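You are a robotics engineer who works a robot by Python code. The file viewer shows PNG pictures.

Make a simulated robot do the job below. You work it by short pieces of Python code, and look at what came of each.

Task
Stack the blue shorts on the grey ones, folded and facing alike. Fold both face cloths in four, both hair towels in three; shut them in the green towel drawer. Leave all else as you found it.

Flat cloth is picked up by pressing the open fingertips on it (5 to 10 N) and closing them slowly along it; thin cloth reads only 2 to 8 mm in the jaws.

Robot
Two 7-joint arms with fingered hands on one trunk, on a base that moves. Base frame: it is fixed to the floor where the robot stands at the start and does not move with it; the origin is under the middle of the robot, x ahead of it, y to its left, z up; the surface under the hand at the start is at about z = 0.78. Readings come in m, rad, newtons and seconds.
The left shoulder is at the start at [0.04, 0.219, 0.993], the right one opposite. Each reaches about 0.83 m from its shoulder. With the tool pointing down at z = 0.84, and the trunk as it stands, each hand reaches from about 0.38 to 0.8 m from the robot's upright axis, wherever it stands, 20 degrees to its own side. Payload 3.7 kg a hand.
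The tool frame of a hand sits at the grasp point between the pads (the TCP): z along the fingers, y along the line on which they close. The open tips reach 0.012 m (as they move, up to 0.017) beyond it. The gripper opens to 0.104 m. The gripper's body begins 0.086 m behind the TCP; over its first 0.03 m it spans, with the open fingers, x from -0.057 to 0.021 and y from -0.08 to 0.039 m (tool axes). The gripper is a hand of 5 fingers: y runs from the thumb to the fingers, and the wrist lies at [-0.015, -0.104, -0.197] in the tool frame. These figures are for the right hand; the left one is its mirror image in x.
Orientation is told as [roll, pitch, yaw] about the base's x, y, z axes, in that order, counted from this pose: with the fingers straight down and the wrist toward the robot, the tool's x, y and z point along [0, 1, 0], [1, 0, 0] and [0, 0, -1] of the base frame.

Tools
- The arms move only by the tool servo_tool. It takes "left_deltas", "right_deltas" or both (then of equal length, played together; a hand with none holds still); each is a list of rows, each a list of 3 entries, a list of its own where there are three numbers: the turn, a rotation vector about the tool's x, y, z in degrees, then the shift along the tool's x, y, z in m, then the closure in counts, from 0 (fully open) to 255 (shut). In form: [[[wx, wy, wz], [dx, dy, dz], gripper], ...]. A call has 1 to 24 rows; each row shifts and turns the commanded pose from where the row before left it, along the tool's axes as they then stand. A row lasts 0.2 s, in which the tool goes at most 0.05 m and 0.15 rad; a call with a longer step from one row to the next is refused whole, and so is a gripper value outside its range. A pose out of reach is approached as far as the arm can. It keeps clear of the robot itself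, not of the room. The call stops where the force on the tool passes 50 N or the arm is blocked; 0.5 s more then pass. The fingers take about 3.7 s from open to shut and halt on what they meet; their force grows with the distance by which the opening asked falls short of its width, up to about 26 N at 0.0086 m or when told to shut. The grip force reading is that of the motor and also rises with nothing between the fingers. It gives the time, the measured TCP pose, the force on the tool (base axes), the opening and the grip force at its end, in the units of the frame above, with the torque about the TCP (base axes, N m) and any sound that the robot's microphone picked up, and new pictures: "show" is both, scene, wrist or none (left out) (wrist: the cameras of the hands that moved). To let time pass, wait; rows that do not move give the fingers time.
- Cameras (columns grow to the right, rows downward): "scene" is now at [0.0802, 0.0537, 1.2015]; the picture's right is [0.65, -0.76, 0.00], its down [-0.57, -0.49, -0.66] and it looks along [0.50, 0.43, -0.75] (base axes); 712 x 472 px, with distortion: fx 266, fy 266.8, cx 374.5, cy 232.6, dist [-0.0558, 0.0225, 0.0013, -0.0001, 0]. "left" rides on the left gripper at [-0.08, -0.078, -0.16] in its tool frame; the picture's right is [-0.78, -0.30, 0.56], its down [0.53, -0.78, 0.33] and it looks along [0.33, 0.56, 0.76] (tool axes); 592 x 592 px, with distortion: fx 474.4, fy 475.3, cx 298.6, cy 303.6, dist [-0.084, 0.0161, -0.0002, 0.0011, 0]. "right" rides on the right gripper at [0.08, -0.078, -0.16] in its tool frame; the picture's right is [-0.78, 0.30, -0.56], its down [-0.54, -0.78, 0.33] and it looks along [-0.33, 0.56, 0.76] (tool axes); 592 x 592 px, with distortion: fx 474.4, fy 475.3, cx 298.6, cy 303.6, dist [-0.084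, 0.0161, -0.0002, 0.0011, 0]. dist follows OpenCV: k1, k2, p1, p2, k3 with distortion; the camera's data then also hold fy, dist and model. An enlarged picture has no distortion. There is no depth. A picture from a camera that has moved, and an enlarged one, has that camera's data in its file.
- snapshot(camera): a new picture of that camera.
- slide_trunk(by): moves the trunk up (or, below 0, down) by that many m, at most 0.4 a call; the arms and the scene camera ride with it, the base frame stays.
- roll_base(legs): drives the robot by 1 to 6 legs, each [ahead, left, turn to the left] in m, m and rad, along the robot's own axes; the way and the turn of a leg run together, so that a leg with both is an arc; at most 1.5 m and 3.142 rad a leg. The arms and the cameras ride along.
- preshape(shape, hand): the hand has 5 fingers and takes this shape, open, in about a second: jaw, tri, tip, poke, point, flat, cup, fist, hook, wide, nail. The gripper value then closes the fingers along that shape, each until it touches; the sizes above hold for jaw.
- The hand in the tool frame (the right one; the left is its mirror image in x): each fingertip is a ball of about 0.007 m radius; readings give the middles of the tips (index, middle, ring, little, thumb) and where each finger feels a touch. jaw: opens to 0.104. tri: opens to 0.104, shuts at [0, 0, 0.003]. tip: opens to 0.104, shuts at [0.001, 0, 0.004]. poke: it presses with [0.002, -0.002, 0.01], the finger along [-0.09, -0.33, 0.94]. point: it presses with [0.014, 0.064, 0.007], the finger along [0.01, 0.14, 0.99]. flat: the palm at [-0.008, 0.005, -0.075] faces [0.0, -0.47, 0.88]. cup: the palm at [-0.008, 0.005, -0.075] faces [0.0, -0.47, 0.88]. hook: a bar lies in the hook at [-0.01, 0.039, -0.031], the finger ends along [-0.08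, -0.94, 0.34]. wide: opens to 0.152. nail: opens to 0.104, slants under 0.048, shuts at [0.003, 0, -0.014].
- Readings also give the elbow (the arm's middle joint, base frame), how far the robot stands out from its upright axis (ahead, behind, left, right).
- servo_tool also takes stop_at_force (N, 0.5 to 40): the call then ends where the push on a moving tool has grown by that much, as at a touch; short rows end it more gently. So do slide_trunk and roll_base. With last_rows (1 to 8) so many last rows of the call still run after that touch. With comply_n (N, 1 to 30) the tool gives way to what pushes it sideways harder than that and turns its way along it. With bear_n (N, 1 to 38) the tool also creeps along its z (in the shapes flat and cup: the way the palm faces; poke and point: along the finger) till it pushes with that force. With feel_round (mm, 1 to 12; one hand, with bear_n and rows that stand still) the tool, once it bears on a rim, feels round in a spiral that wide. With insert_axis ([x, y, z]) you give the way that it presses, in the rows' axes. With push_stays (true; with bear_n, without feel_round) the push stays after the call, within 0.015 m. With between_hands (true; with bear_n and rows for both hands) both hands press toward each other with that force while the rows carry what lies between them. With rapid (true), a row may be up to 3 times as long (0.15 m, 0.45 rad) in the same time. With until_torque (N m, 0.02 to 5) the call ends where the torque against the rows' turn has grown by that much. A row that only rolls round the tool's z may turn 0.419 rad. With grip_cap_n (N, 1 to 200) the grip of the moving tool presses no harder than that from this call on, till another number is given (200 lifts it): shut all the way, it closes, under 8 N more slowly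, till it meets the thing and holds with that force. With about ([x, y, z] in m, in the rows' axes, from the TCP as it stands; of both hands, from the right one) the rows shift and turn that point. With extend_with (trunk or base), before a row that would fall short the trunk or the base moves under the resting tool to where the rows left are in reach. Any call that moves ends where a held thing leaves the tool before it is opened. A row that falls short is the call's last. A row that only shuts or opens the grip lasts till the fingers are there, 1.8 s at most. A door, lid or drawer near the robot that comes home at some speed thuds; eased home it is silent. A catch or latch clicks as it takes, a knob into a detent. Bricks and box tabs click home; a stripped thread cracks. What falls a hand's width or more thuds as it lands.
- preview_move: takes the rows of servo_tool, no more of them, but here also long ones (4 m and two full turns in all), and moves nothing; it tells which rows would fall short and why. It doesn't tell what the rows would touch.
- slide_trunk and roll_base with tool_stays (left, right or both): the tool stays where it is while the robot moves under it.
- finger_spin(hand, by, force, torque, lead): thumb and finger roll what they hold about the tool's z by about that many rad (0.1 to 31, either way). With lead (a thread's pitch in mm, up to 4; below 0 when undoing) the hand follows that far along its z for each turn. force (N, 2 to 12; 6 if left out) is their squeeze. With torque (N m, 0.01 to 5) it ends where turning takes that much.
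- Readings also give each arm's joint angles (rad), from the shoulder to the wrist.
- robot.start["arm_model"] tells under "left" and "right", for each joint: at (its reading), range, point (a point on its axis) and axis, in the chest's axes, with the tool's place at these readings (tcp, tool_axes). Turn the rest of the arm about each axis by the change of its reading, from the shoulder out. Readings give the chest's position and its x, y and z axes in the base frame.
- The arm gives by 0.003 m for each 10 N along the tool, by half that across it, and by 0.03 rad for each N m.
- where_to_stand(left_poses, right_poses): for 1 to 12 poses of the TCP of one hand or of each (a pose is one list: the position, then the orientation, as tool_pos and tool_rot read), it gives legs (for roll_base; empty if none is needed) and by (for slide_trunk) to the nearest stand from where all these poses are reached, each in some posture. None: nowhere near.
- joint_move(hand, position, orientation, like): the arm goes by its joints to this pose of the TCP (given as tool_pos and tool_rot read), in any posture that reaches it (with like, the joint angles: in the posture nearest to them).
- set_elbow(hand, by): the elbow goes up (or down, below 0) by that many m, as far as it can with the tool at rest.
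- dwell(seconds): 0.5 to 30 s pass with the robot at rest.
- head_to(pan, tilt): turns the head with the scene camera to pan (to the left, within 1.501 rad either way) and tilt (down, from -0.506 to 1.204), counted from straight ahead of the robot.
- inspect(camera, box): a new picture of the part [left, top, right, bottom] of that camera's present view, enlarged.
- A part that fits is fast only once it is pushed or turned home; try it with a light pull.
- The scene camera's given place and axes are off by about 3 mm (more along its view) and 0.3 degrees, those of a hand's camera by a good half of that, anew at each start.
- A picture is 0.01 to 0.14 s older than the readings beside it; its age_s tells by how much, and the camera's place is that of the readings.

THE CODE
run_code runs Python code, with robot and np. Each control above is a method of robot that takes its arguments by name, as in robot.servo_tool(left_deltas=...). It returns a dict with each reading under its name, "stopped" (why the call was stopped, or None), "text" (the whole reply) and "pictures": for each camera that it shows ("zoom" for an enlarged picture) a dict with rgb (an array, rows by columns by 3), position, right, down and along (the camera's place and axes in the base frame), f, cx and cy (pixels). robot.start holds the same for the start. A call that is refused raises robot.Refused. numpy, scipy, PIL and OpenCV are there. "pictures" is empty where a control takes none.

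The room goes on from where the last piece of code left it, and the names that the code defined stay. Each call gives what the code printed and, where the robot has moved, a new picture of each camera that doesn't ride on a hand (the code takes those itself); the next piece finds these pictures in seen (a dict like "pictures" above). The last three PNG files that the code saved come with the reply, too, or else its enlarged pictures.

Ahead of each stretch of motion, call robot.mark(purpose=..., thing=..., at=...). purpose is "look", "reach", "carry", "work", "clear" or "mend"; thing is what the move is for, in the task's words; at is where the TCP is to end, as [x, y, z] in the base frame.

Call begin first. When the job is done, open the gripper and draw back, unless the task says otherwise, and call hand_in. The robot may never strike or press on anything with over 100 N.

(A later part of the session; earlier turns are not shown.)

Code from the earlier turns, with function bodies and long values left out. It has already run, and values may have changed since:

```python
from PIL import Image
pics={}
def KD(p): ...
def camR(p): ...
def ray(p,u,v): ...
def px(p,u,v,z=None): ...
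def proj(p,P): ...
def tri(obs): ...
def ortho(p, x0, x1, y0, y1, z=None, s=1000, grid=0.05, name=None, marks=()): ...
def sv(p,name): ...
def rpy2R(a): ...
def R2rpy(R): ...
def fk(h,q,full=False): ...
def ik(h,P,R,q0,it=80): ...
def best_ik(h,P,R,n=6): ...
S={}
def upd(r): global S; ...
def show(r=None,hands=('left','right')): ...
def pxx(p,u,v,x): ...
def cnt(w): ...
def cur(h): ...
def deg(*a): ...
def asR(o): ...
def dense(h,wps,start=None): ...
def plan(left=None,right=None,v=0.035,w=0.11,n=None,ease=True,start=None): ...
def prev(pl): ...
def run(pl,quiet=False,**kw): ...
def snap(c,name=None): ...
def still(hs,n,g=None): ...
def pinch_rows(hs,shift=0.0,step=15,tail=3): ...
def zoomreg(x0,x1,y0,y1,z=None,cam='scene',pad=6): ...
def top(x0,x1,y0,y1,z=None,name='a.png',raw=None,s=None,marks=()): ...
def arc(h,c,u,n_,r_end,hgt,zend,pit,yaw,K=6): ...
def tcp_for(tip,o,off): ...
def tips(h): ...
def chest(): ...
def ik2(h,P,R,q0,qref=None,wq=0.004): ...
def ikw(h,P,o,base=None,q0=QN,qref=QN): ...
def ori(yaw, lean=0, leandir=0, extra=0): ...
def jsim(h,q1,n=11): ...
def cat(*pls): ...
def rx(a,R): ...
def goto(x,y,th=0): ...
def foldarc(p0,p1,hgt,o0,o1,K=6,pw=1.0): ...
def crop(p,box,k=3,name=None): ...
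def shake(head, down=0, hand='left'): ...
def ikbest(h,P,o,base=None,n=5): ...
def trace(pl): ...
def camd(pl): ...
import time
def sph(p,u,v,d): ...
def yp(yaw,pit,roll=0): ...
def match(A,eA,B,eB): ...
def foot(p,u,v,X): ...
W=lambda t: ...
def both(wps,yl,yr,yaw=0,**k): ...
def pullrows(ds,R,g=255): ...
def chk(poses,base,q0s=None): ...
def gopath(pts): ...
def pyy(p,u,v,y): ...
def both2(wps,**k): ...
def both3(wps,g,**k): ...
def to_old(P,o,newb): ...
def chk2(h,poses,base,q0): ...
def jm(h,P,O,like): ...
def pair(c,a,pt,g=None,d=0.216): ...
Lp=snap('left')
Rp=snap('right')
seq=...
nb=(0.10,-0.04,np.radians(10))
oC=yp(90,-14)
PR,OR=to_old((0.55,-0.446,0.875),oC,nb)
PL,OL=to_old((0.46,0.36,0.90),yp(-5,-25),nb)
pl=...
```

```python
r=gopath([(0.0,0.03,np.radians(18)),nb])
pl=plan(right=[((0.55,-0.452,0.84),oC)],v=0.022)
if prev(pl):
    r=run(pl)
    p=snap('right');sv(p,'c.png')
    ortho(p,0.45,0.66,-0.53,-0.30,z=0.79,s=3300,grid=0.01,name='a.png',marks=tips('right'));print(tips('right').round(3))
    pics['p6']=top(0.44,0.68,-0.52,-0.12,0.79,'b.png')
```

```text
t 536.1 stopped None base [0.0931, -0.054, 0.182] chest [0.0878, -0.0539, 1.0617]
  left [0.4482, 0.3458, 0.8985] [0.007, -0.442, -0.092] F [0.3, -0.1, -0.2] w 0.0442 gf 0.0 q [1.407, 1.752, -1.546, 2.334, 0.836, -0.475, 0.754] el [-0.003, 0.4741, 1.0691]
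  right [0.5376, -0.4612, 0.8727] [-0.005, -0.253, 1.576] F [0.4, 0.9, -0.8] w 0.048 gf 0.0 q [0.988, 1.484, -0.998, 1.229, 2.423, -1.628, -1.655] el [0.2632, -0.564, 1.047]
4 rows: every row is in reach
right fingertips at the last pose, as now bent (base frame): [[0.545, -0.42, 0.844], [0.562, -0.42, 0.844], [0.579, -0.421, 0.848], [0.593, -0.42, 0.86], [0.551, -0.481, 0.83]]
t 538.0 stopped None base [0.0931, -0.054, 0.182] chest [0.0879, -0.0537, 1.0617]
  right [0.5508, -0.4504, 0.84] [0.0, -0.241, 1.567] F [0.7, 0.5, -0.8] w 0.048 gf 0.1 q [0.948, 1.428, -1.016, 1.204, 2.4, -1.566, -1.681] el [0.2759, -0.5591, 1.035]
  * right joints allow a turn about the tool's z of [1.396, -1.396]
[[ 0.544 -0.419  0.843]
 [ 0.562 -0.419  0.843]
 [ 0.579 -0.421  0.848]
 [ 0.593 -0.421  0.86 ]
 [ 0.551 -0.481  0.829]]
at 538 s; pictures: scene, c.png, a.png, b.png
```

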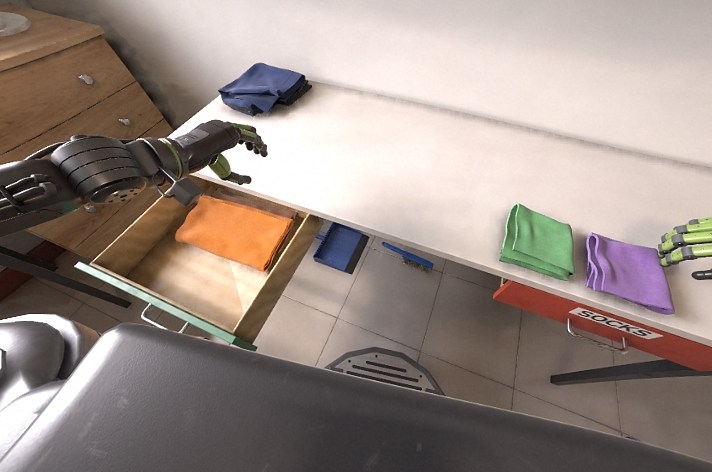

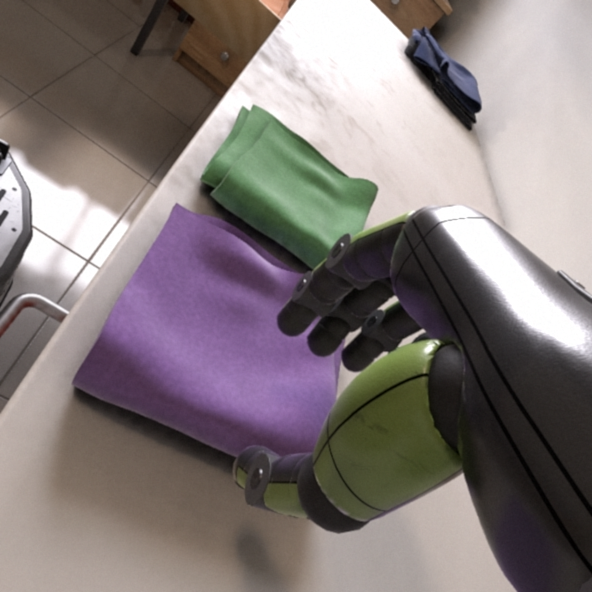

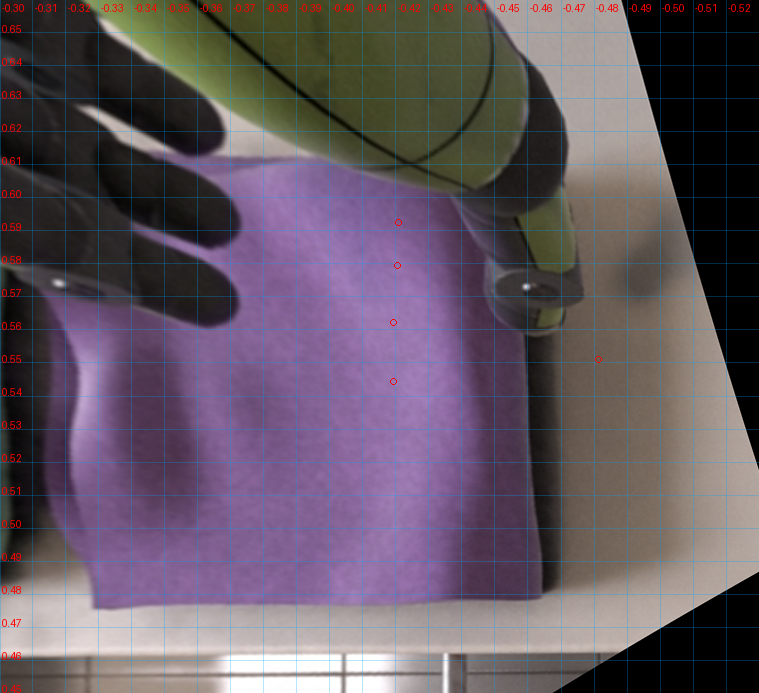

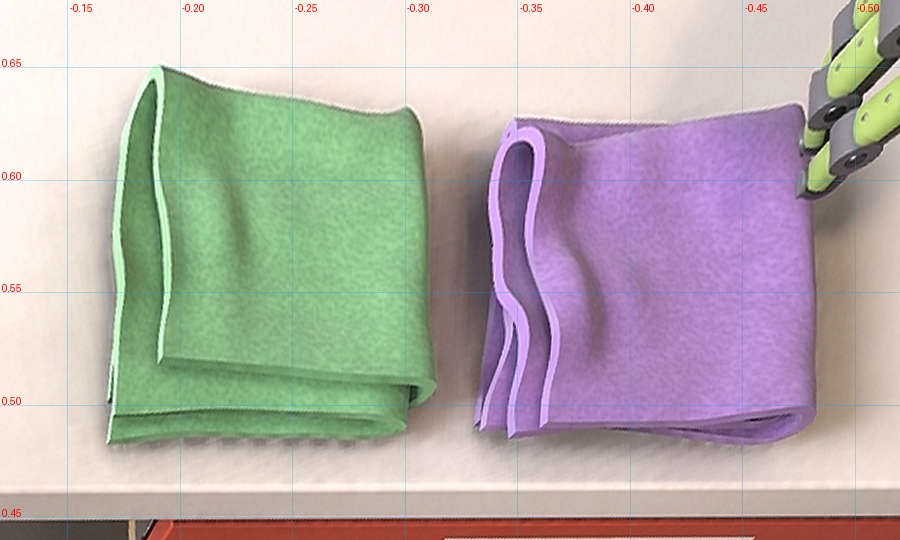

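```python
r=run(plan(right=[((0.543,-0.442,0.825),oC),((0.543,-0.441,0.804),oC)],n=4),quiet=True)
r=run(cat(still(['right'],8),pinch_rows(['right'],0.013,step=13)),bear_n=7,grip_cap_n=14)
print(S['right_fingertips'])
sv(snap('right'),'a.png')
robot.mark(purpose='carry',thing='purple face cloth',at=[0.25,0.52,0.68])
pR,_=cur('right')
pl=plan(right=[(pR+[0,-0.004,0.03],yp(90,-19)),(pR+[0,-0.004,0.085],yp(88,-28)),(pR+[-0.005,0.0,0.135],yp(84,-34))],v=0.022)
if prev(pl):
    r=run(pl)
    sv(snap('right'),'c.png')
    sv(robot.inspect(camera='scene',box=[520,140,712,330])['pictures']['zoom'],'b.png')
```

```text
t 543.6 stopped None base [0.0931, -0.054, 0.182] chest [0.0871, -0.0531, 1.0618]
  right [0.5427, -0.4247, 0.794] [-0.005, -0.246, 1.576] F [0.9, -1.1, 7.1] w 0.0163 gf 14.0 q [0.834, 1.424, -1.049, 1.29, 2.44, -1.414, -1.744] el [0.2729, -0.559, 1.0271]
  * left_mean force [0.21, 0.01, -0.22]
  * right_mean force [0.79, -1.31, 7.1]
  * right joints allow a turn about the tool's z of [1.222, -1.571]
[[0.0063, 0.0144, 0.0043], [-0.0113, 0.0135, 0.0026], [-0.0281, 0.0109, 0.0008], [-0.042, 0.0124, -0.0121], [0.0022, -0.0107, 0.0011]]
8 rows: every row is in reach
right fingertips at the last pose, as now bent (base frame): [[0.534, -0.41, 0.93], [0.551, -0.412, 0.93], [0.567, -0.418, 0.93], [0.58, -0.425, 0.942], [0.535, -0.432, 0.919]]
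t 545.7 stopped None base [0.0931, -0.054, 0.182] chest [0.0876, -0.0535, 1.0617]
  right [0.5379, -0.4245, 0.9256] [0.012, -0.591, 1.459] F [0.6, 0.5, -1.1] w 0.0143 gf 13.9 q [0.846, 1.55, -0.93, 1.269, 2.819, -1.552, -1.642] el [0.245, -0.5692, 1.056]
  * right joints allow a turn about the tool's z of [4.712, -0.698]
at 546 s; pictures: scene, a.png, c.png, b.png
```

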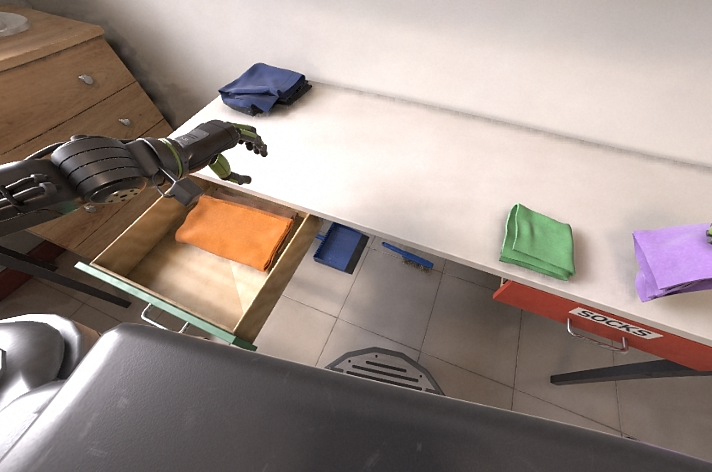

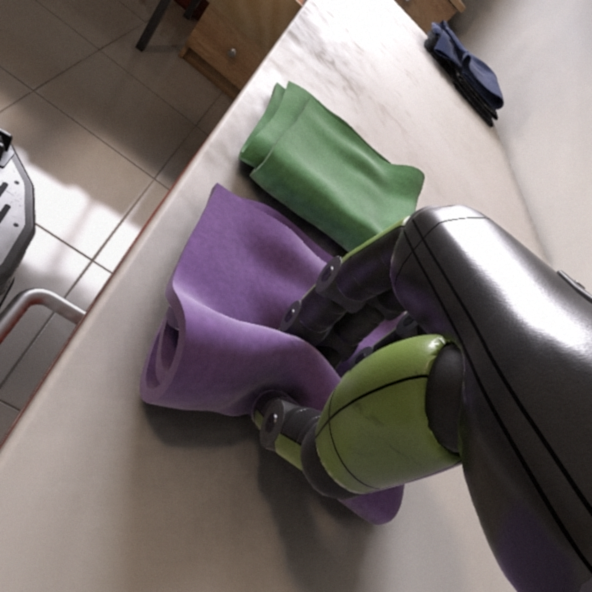

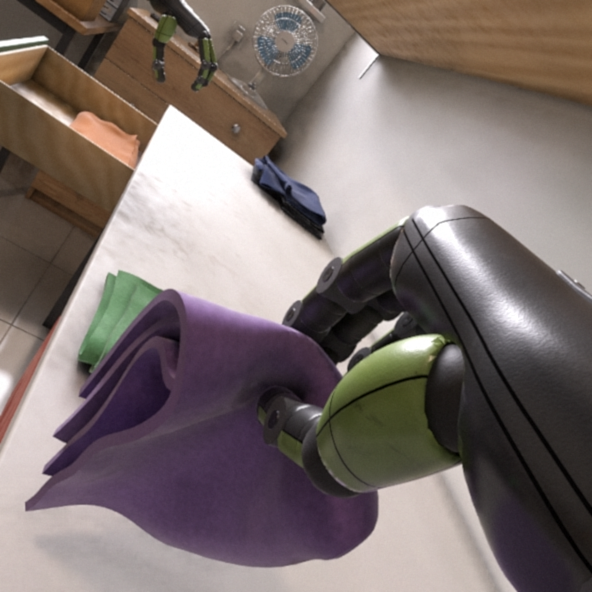

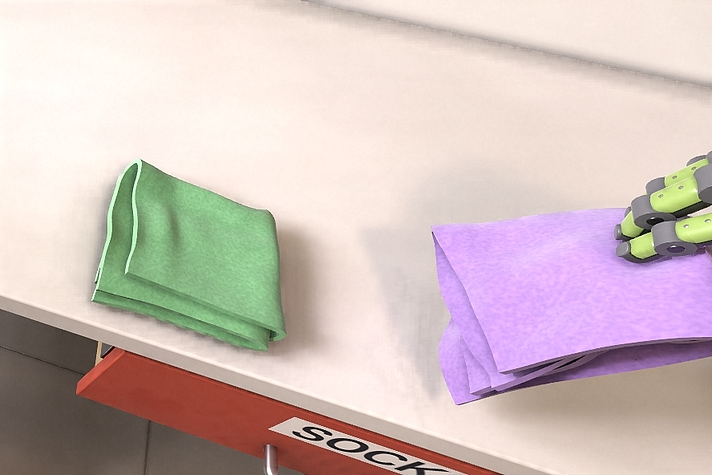

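```python
nb2=(0.10,-0.03,np.radians(56))
PR,OR=to_old((0.255,0.45,0.93),yp(90,-38),nb2);print(PR)
PL,OL=to_old((-0.09,0.46,0.88),yp(25,-40),nb2);print(PL)
pR,RR=cur('right');pL,RL=cur('left')
pl=plan(right=[((0.545,-0.36,0.965),yp(76,-35)),((0.57,-0.10,0.96),yp(58,-37)),(PR,OR)],left=[(pL*0.8+PL*0.2,yp(-8,-28)),(pL*0.4+PL*0.6,yp(-15,-35)),(PL,OL)],v=0.036)
if prev(pl):
    r=run(pl)
    r=gopath([nb2])
    sv(snap('right'),'c.png')
```

```text
[0.544 0.171 0.93 ]
[0.31  0.425 0.88 ]
19 rows: every row is in reach
left fingertips at the last pose, as now bent (base frame): [[0.331, 0.41, 0.896], [0.338, 0.426, 0.896], [0.342, 0.443, 0.899], [0.341, 0.459, 0.91], [0.291, 0.432, 0.858]]
right fingertips at the last pose, as now bent (base frame): [[0.55, 0.186, 0.937], [0.562, 0.173, 0.936], [0.568, 0.157, 0.936], [0.575, 0.142, 0.947], [0.54, 0.168, 0.925]]
t 551.8 stopped None base [0.0931, -0.054, 0.182] chest [0.088, -0.051, 1.062]
  left [0.3105, 0.4246, 0.8801] [-0.005, -0.698, -0.353] F [0.2, -0.1, -0.2] w 0.0442 gf 0.1 q [0.497, 2.154, -1.45, 2.039, 0.85, 0.923, 0.503] el [-0.0319, 0.4279, 1.2031]
  right [0.5445, 0.1719, 0.9302] [0.002, -0.668, 0.776] F [0.5, 0.2, -1.0] w 0.0135 gf 14.1 q [1.121, 0.215, -1.269, 1.967, 0.106, -1.168, 1.07] el [0.4551, -0.2601, 0.9311]
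  * left joints allow a turn about the tool's z of [4.014, -1.222]
  * right joints allow a turn about the tool's z of [1.222, -1.047]
t 554.4 stopped None base [0.0864, -0.0279, 0.973] chest [0.0835, -0.0271, 1.0619]
  left [-0.1015, 0.4644, 0.88] [-0.005, -0.698, 0.445] F [0.2, 0.0, -0.2] w 0.0442 gf 0.0 q [0.497, 2.154, -1.45, 2.039, 0.85, 0.922, 0.503] el [-0.3431, 0.222, 1.2029]
  right [0.2431, 0.4555, 0.93] [0.002, -0.669, 1.573] F [0.2, 0.7, -1.1] w 0.0135 gf 13.4 q [1.119, 0.215, -1.269, 1.967, 0.105, -1.169, 1.072] el [0.4891, 0.0899, 0.9309]
at 555 s; pictures: scene, c.png
```

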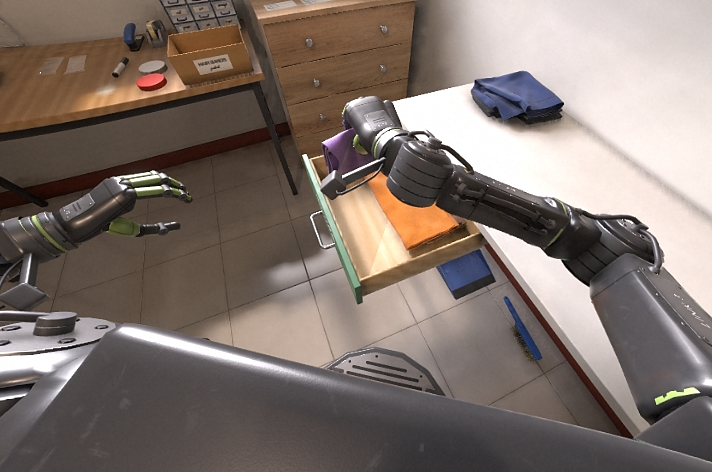

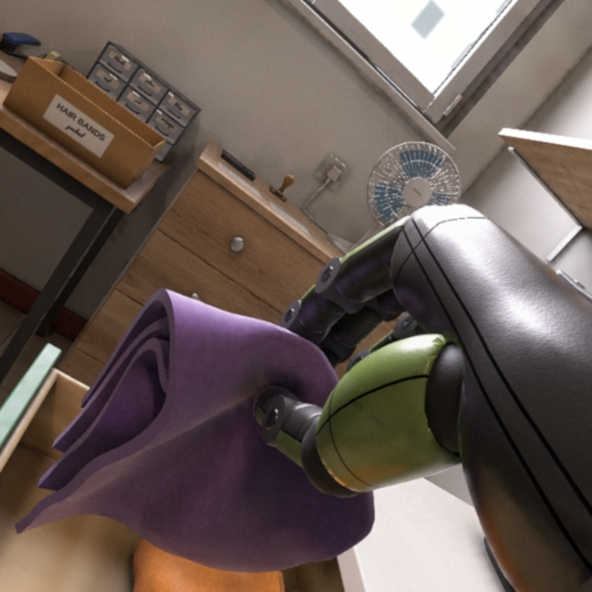

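```python
r=upd(robot.set_elbow(hand='right',by=0.11));show(r,['right'])
z=robot.inspect(camera='scene',box=[290,90,440,200])['pictures']['zoom'];sv(z,'b.png');Rp=snap('right');sv(Rp,'c.png')
pR,_=cur('right')
for uv in [(17,527),(40,486),(54,447),(82,405),(250,572),(372,520)]:
    print(uv,[(pxx(Rp,*uv,x)-pR).round(3).tolist() for x in ((0.17,0.18,0.19) if uv[0]<100 else (0.25,0.28,0.31))])
```

```text
t 556.3 stopped None base [0.0864, -0.0279, 0.973] chest [0.0833, -0.0272, 1.0624]
  right [0.243, 0.455, 0.9298] [0.0, -0.669, 1.573] F [0.4, 0.6, -1.2] w 0.0135 gf 14.1 q [1.503, 0.258, -1.646, 1.969, 0.157, -1.117, 1.515] el [0.514, 0.1041, 1.0401]
(17, 527) [[-0.073, -0.111, 0.014], [-0.063, -0.041, -0.076], [-0.053, 0.029, -0.166]]
(40, 486) [[-0.073, -0.106, 0.018], [-0.063, -0.029, -0.068], [-0.053, 0.048, -0.153]]
(54, 447) [[-0.073, -0.091, 0.011], [-0.063, 0.007, -0.084], [-0.053, 0.106, -0.179]]
(82, 405) [[-0.073, -0.089, 0.021], [-0.063, 0.012, -0.061], [-0.053, 0.113, -0.142]]
(250, 572) [[0.007, -0.054, -0.039], [0.037, -0.017, -0.079], [0.067, 0.02, -0.119]]
(372, 520) [[0.007, -0.073, 0.016], [0.037, -0.043, -0.006], [0.067, -0.013, -0.027]]
at 557 s; pictures: scene, b.png, c.png
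```

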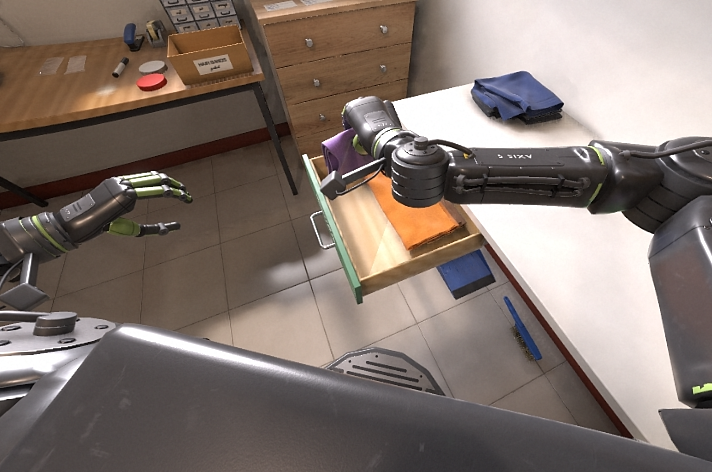

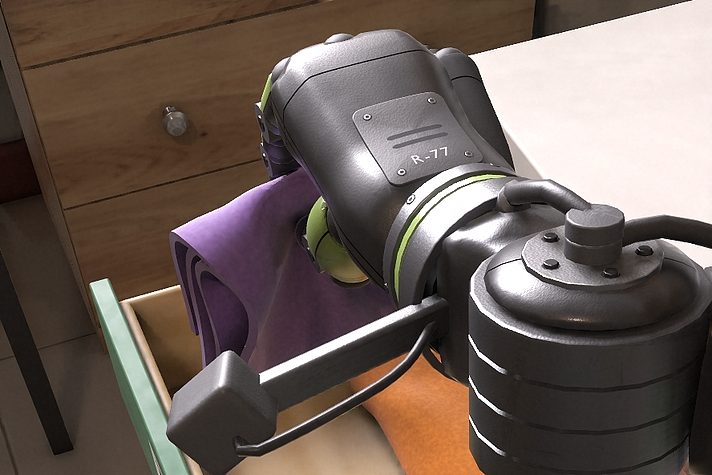

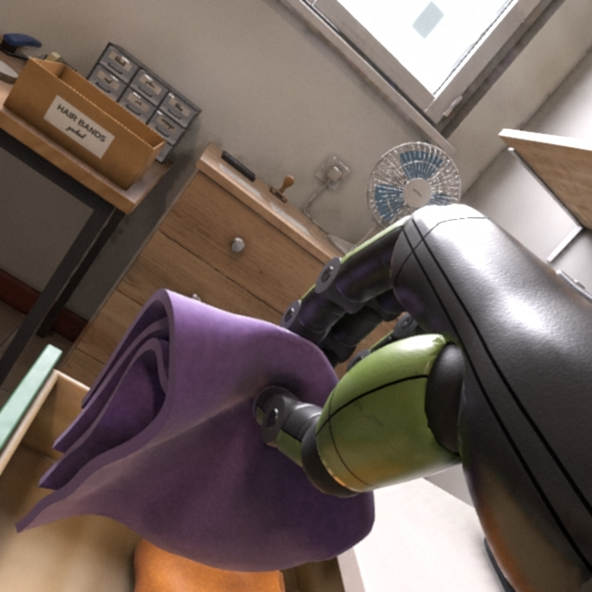

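```python
pl=plan(right=[((0.241,0.57,0.875),yp(90,-45)),((0.24,0.605,0.82),yp(90,-48)),((0.24,0.618,0.782),yp(90,-48))],v=0.028)
if prev(pl):
    r=run(pl)
    time.sleep(0.4)
    z=robot.inspect(camera='scene',box=[290,110,450,260])['pictures']['zoom'];sv(z,'b.png');Rp=snap('right');sv(Rp,'c.png')
```

```text
10 rows: every row is in reach
right fingertips at the last pose, as now bent (base frame): [[0.233, 0.631, 0.791], [0.25, 0.63, 0.79], [0.266, 0.623, 0.789], [0.281, 0.616, 0.798], [0.237, 0.613, 0.775]]
t 559.9 stopped None base [0.0864, -0.0279, 0.973] chest [0.0828, -0.0266, 1.0622]
  right [0.2389, 0.6183, 0.7833] [0.002, -0.838, 1.571] F [0.5, 0.3, -1.1] w 0.0132 gf 14.3 q [1.068, -0.164, -1.564, 0.908, -0.674, -0.536, 1.878] el [0.382, 0.146, 0.914]
  * right joints allow a turn about the tool's z of [0.524, -0.524]
at 560 s; pictures: scene, b.png, c.png
```

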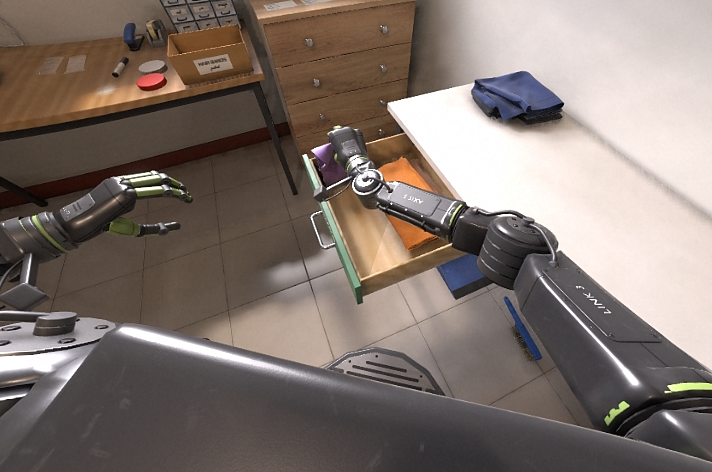

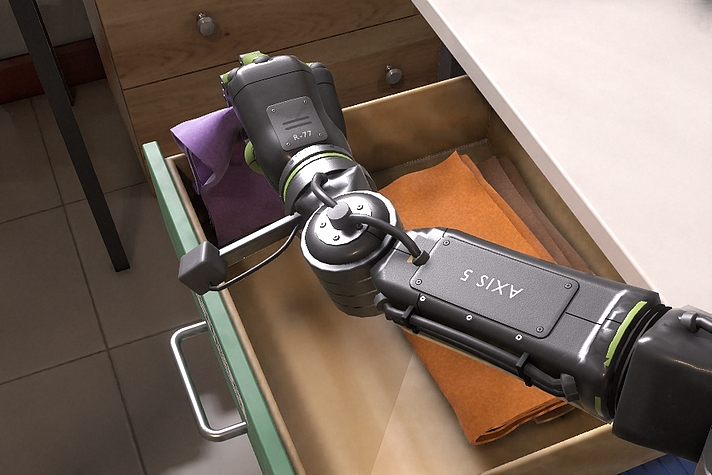

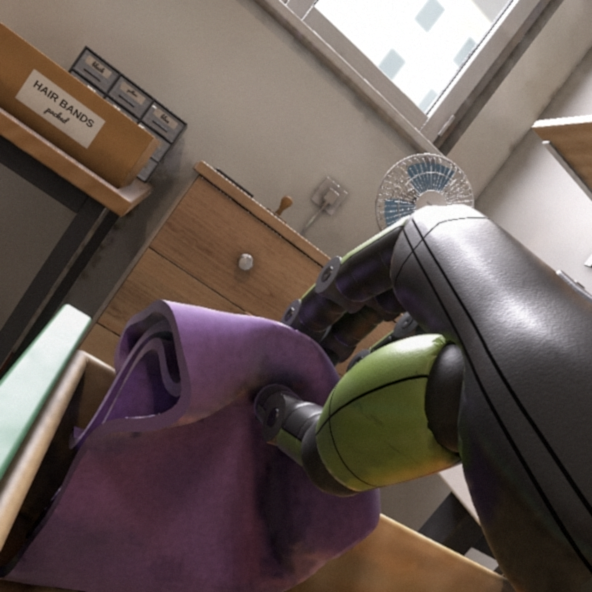

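```python
pl=plan(right=[((0.241,0.61,0.765),yp(90,-48)),((0.242,0.578,0.754),yp(90,-44)),((0.242,0.543,0.735),yp(90,-36)),((0.242,0.515,0.707),yp(90,-26)),((0.242,0.503,0.686),yp(90,-20))],v=0.018)
if prev(pl):
    r=run(pl)
    z=robot.inspect(camera='scene',box=[290,110,450,260])['pictures']['zoom'];sv(z,'b.png');Rp=snap('right');sv(Rp,'c.png')
    ortho(Rp,0.15,0.36,0.44,0.70,z=0.672,s=3000,grid=0.02,name='a.png')
```

```text
11 rows: every row is in reach
right fingertips at the last pose, as now bent (base frame): [[0.236, 0.519, 0.687], [0.253, 0.517, 0.686], [0.269, 0.51, 0.688], [0.284, 0.508, 0.7], [0.24, 0.496, 0.682]]
t 562.7 stopped None base [0.0864, -0.0279, 0.973] chest [0.083, -0.0269, 1.062]
  right [0.2424, 0.5031, 0.6863] [-0.003, -0.353, 1.569] F [0.1, 0.9, -1.0] w 0.0112 gf 14.5 q [1.159, 0.024, -1.785, 1.311, 0.152, -0.759, 1.414] el [0.4419, 0.127, 0.9309]
  * right joints allow a turn about the tool's z of [1.047, -1.571]
at 563 s; pictures: scene, b.png, c.png, a.png
```

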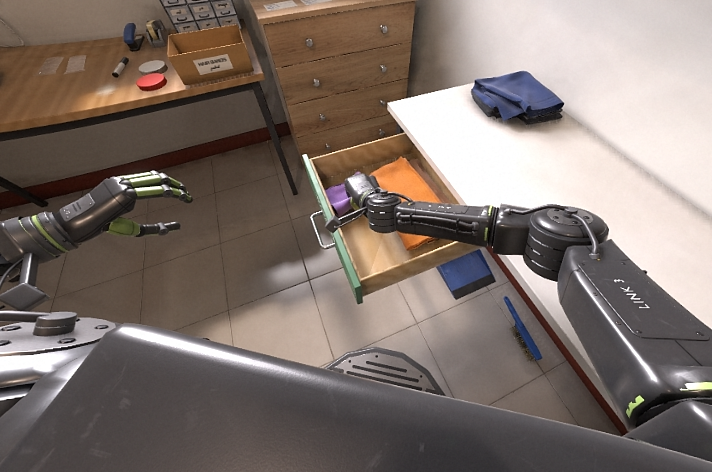

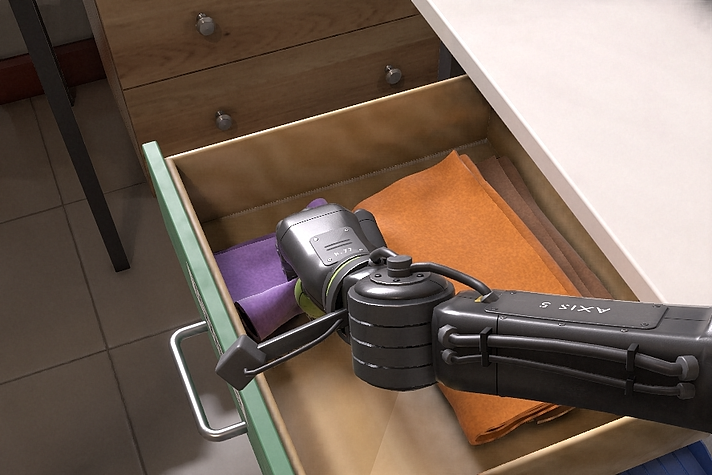

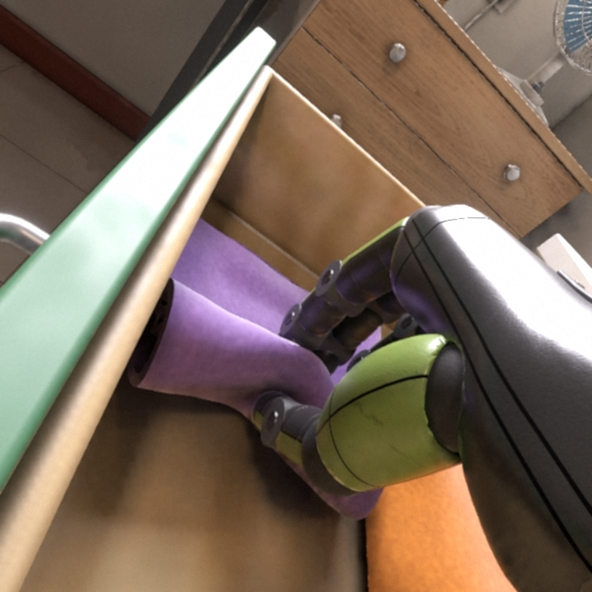

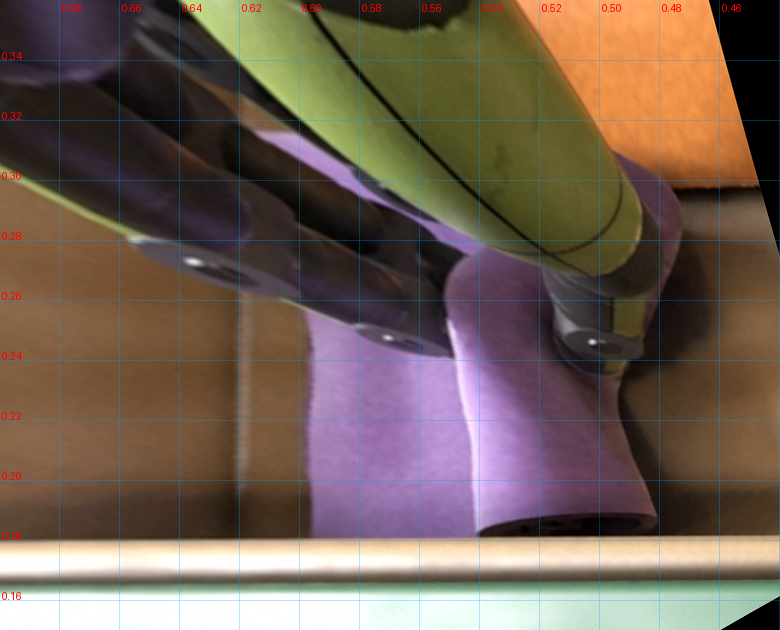

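```python
r=run(plan(right=[((0.243,0.518,0.68),yp(90,-19))],n=3),quiet=True)
robot.mark(purpose='clear',thing='purple face cloth',at=[0.245,0.48,0.78])
r=run(plan(right=[((0.243,0.501,0.688),yp(90,-19),cnt(0.048))],n=9,ease=False),quiet=True)
r=run(plan(right=[((0.243,0.49,0.705),yp(90,-19)),((0.246,0.485,0.77),yp(90,-18))],v=0.022))
z=robot.inspect(camera='scene',box=[290,110,450,260])['pictures']['zoom'];sv(z,'b.png');Rp=snap('right');sv(Rp,'c.png')
ortho(Rp,0.15,0.36,0.44,0.70,z=0.675,s=3000,grid=0.02,name='a.png')
```

```text
t 568.2 stopped None base [0.0864, -0.0279, 0.973] chest [0.0831, -0.0269, 1.062]
  right [0.2453, 0.4853, 0.7702] [-0.007, -0.323, 1.578] F [0.2, 0.8, -1.1] w 0.046 gf 0.1 q [1.342, 0.106, -1.745, 1.559, 0.382, -0.908, 1.328] el [0.4739, 0.129, 0.987]
  * right joints allow a turn about the tool's z of [1.396, -0.873]
at 568 s; pictures: scene, b.png, c.png, a.png
```

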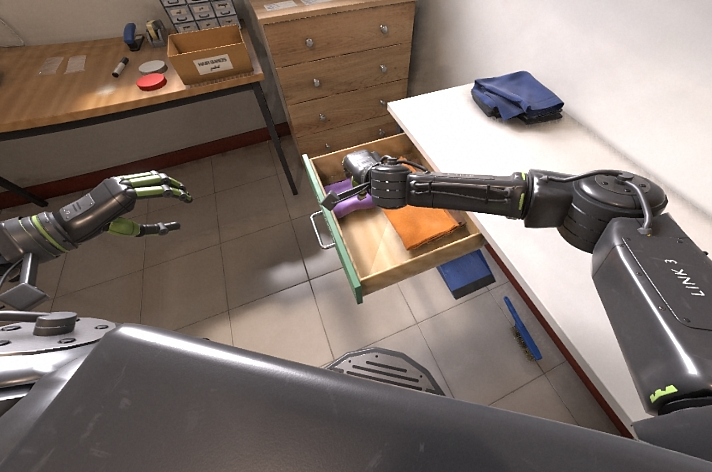

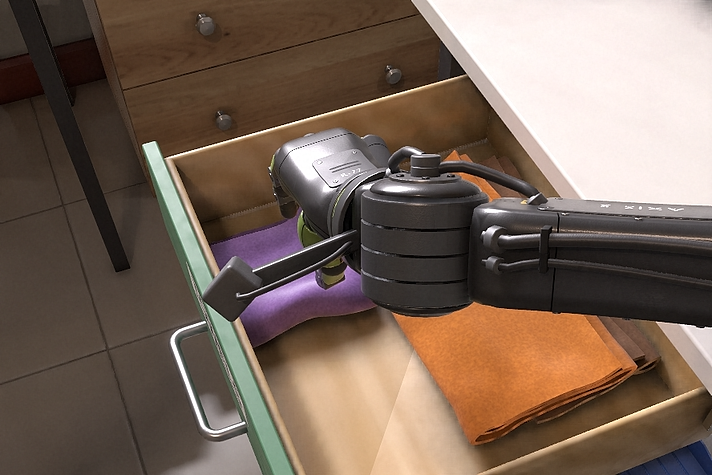

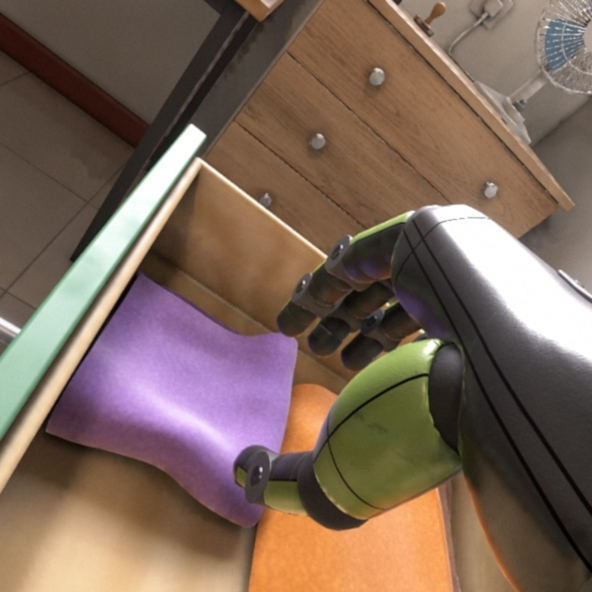

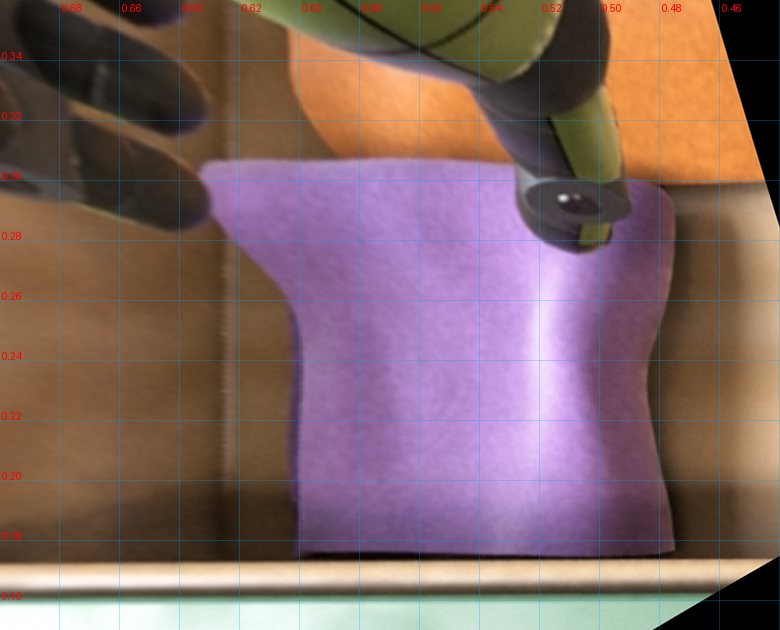

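```python
b=S['robot x, y, heading'];nb=(b[0],b[1]-0.01,np.radians(18))
PR,OR=to_old((0.55,-0.283,0.875),oC,nb);print(PR)
pl=plan(right=[((0.275,0.455,0.85),yp(93,-17)),((0.44,0.28,0.885),yp(110,-15)),(PR,OR)],v=0.04)
if prev(pl):
    robot.mark(purpose='reach',thing='green face cloth',at=[0.55,-0.28,0.80])
    r=run(pl)
    pics['p7']=top(0.14,0.54,0.24,0.70,0.68,'a.png',raw='b.png')
    r=gopath([nb])
    pl=plan(right=[((0.548,-0.284,0.84),oC)],v=0.022)
    if prev(pl):
        r=run(pl)
        p=snap('right')
        ortho(p,0.45,0.66,-0.36,-0.13,z=0.79,s=3300,grid=0.01,name='c.png',marks=tips('right'));print(tips('right').round(3))
```

```text
[0.603 0.062 0.875]
17 rows: every row is in reach
right fingertips at the last pose, as now bent (base frame): [[0.578, 0.081, 0.879], [0.591, 0.092, 0.879], [0.604, 0.101, 0.883], [0.616, 0.11, 0.895], [0.62, 0.036, 0.865]]
t 572.6 stopped None base [0.0864, -0.0279, 0.973] chest [0.0845, -0.0295, 1.0613]
  right [0.6017, 0.0603, 0.8754] [0.002, -0.248, 2.224] F [0.0, 1.0, -0.9] w 0.0462 gf 0.2 q [1.682, 1.635, -1.742, 1.747, 2.416, -1.203, -1.333] el [0.5511, -0.2979, 1.058]
  * right joints allow a turn about the tool's z of [3.491, -2.269]
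t 574.9 stopped None base [0.0839, -0.0383, 0.314] chest [0.0811, -0.038, 1.0613]
  left [0.2379, 0.4645, 0.8805] [-0.004, -0.698, -0.22] F [0.0, 0.0, -0.1] w 0.0442 gf 0.2 q [0.496, 2.154, -1.45, 2.035, 0.848, 0.925, 0.506] el [-0.1009, 0.423, 1.202]
  right [0.5438, -0.2859, 0.8754] [0.002, -0.248, 1.56] F [1.0, 0.8, -0.8] w 0.0462 gf 0.0 q [1.682, 1.635, -1.742, 1.747, 2.416, -1.201, -1.333] el [0.283, -0.537, 1.0581]
4 rows: every row is in reach
right fingertips at the last pose, as now bent (base frame): [[0.542, -0.253, 0.844], [0.559, -0.253, 0.844], [0.575, -0.254, 0.847], [0.59, -0.254, 0.86], [0.548, -0.315, 0.829]]
t 576.1 stopped None base [0.0839, -0.0383, 0.314] chest [0.081, -0.0383, 1.0613]
  right [0.5475, -0.2843, 0.84] [0.002, -0.25, 1.569] F [1.0, 0.6, -0.6] w 0.0462 gf 0.0 q [1.616, 1.604, -1.796, 1.716, 2.447, -1.131, -1.44] el [0.292, -0.5338, 1.0581]
  * right joints allow a turn about the tool's z of [3.491, -2.269]
[[ 0.542 -0.253  0.844]
 [ 0.559 -0.254  0.844]
 [ 0.575 -0.254  0.847]
 [ 0.59  -0.254  0.86 ]
 [ 0.548 -0.315  0.829]]
at 576 s; pictures: scene, a.png, b.png, c.png
```

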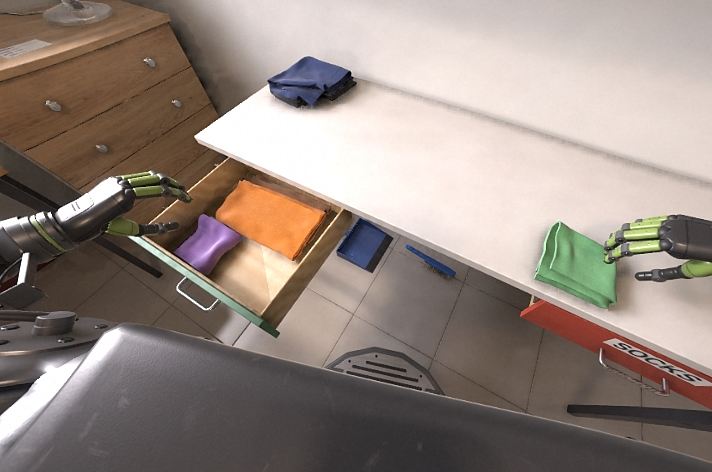

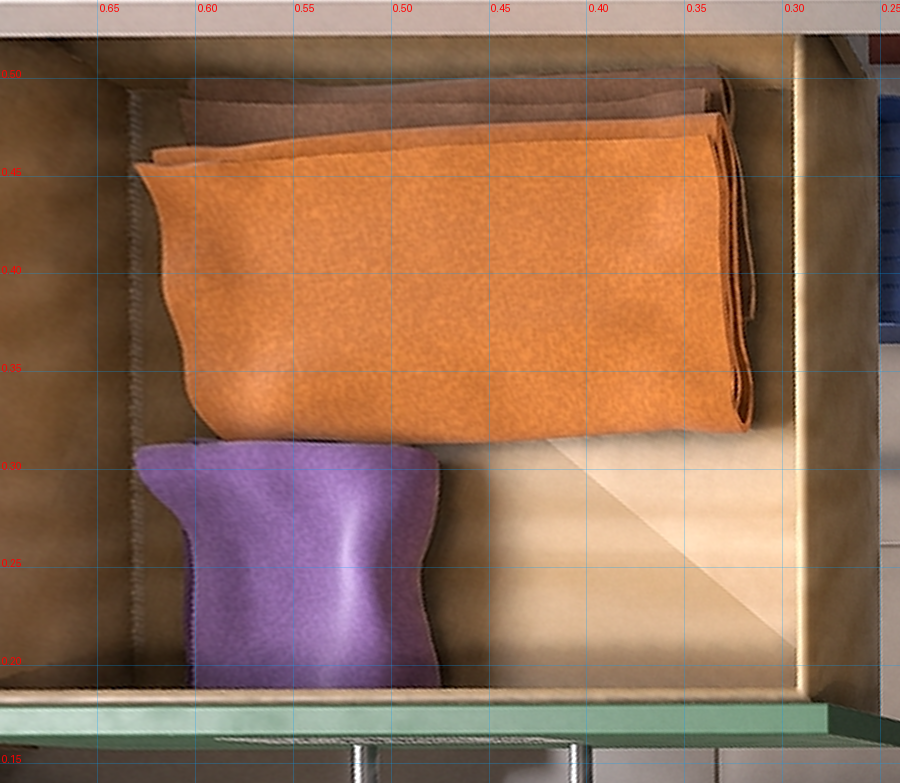

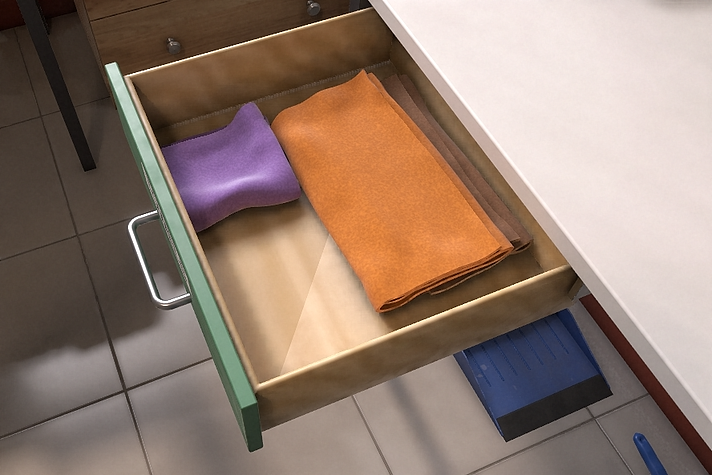

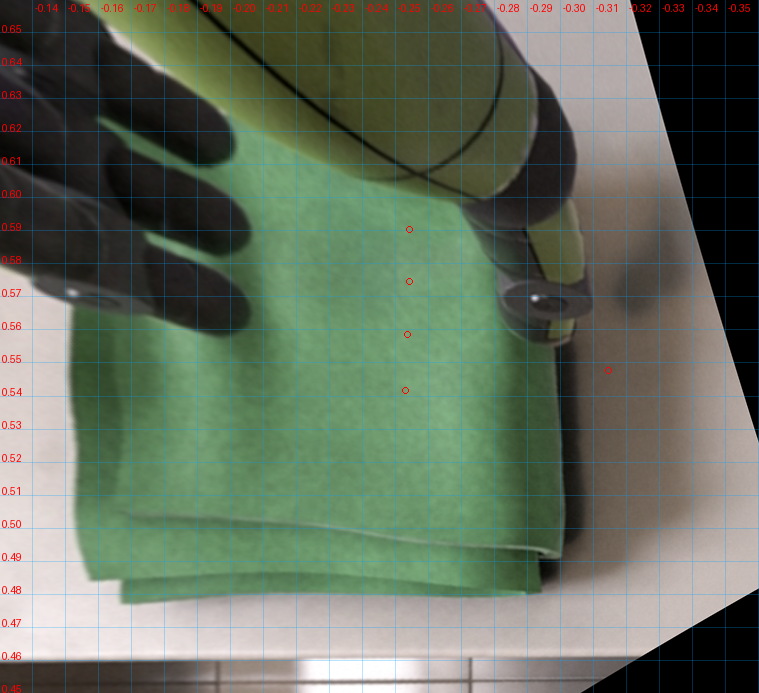

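```python
r=run(plan(right=[((0.549,-0.28,0.825),oC),((0.549,-0.279,0.804),oC)],n=4),quiet=True)
r=run(cat(still(['right'],8),pinch_rows(['right'],0.013,step=13)),bear_n=7,grip_cap_n=14)
sv(snap('right'),'a.png')
robot.mark(purpose='carry',thing='green face cloth',at=[0.245,0.36,0.68])
pR,_=cur('right')
pl=plan(right=[(pR+[0,-0.004,0.03],yp(90,-19)),(pR+[0,-0.004,0.085],yp(88,-28)),(pR+[-0.003,0.0,0.135],yp(84,-34))],v=0.022)
if prev(pl):
    r=run(pl)
    sv(snap('right'),'c.png')
    sv(robot.inspect(camera='scene',box=[490,120,712,330])['pictures']['zoom'],'b.png')
```

```text
t 581.7 stopped None base [0.0839, -0.0383, 0.314] chest [0.0802, -0.0381, 1.0612]
  right [0.5491, -0.2629, 0.7951] [-0.007, -0.246, 1.571] F [0.1, -1.3, 7.4] w 0.017 gf 13.8 q [1.52, 1.539, -1.847, 1.719, 2.478, -0.981, -1.527] el [0.3109, -0.5269, 1.055]
  * left_mean force [0.16, -0.19, 0.0]
  * right_mean force [0.03, -1.44, 7.31]
  * right joints allow a turn about the tool's z of [0.698, -2.269]
8 rows: every row is in reach
right fingertips at the last pose, as now bent (base frame): [[0.543, -0.248, 0.932], [0.559, -0.249, 0.933], [0.576, -0.255, 0.932], [0.589, -0.262, 0.944], [0.545, -0.27, 0.92]]
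t 583.8 stopped None base [0.0839, -0.0383, 0.314] chest [0.0812, -0.0386, 1.0613]
  right [0.5467, -0.2617, 0.927] [0.004, -0.585, 1.466] F [0.7, 0.3, -1.1] w 0.014 gf 14.0 q [1.592, 1.702, -1.677, 1.754, 2.782, -1.105, -1.487] el [0.2629, -0.5431, 1.0591]
  * right joints allow a turn about the tool's z of [1.222, -2.269]
at 584 s; pictures: scene, a.png, c.png, b.png
```

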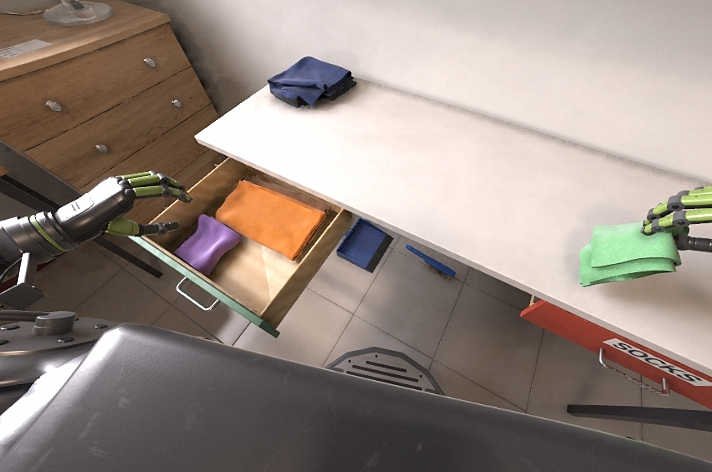

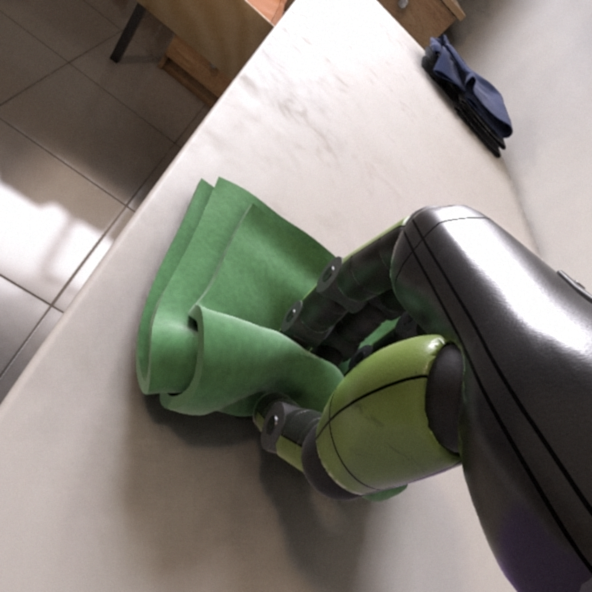

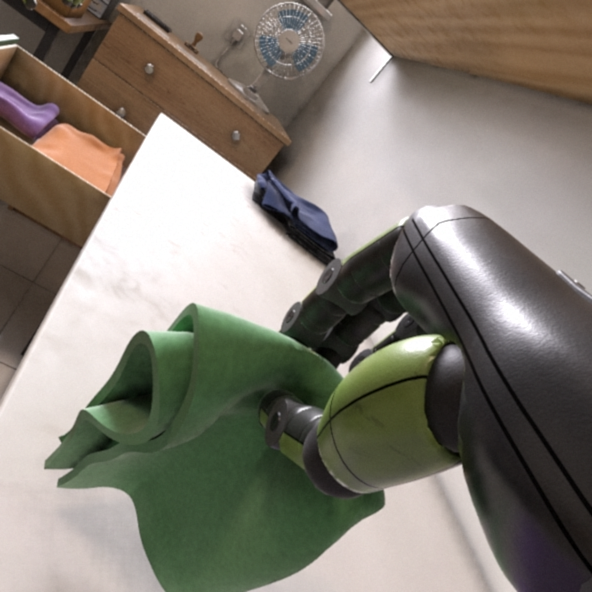

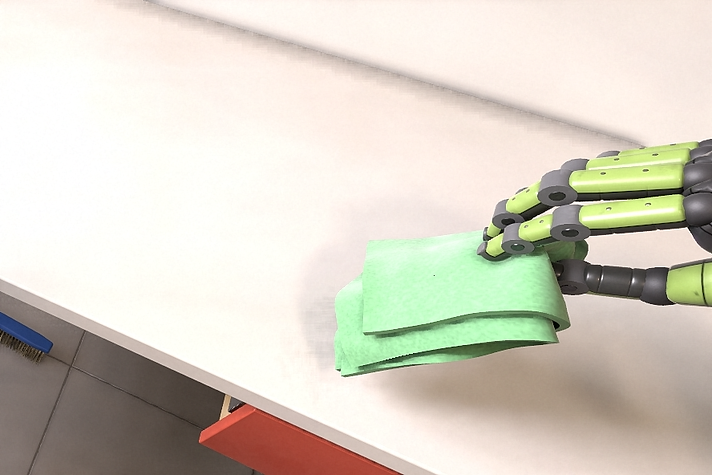

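```python
z=robot.inspect(camera='scene',box=[160,200,270,290])['pictures']['zoom'];sv(z,'a.png');pics['pu1']=z
z=robot.inspect(camera='right',box=[0,50,130,180])['pictures']['zoom'];sv(z,'b.png')
sv(snap('left'),'c.png')
```

```text
at 585 s; pictures: a.png, b.png, c.png
```

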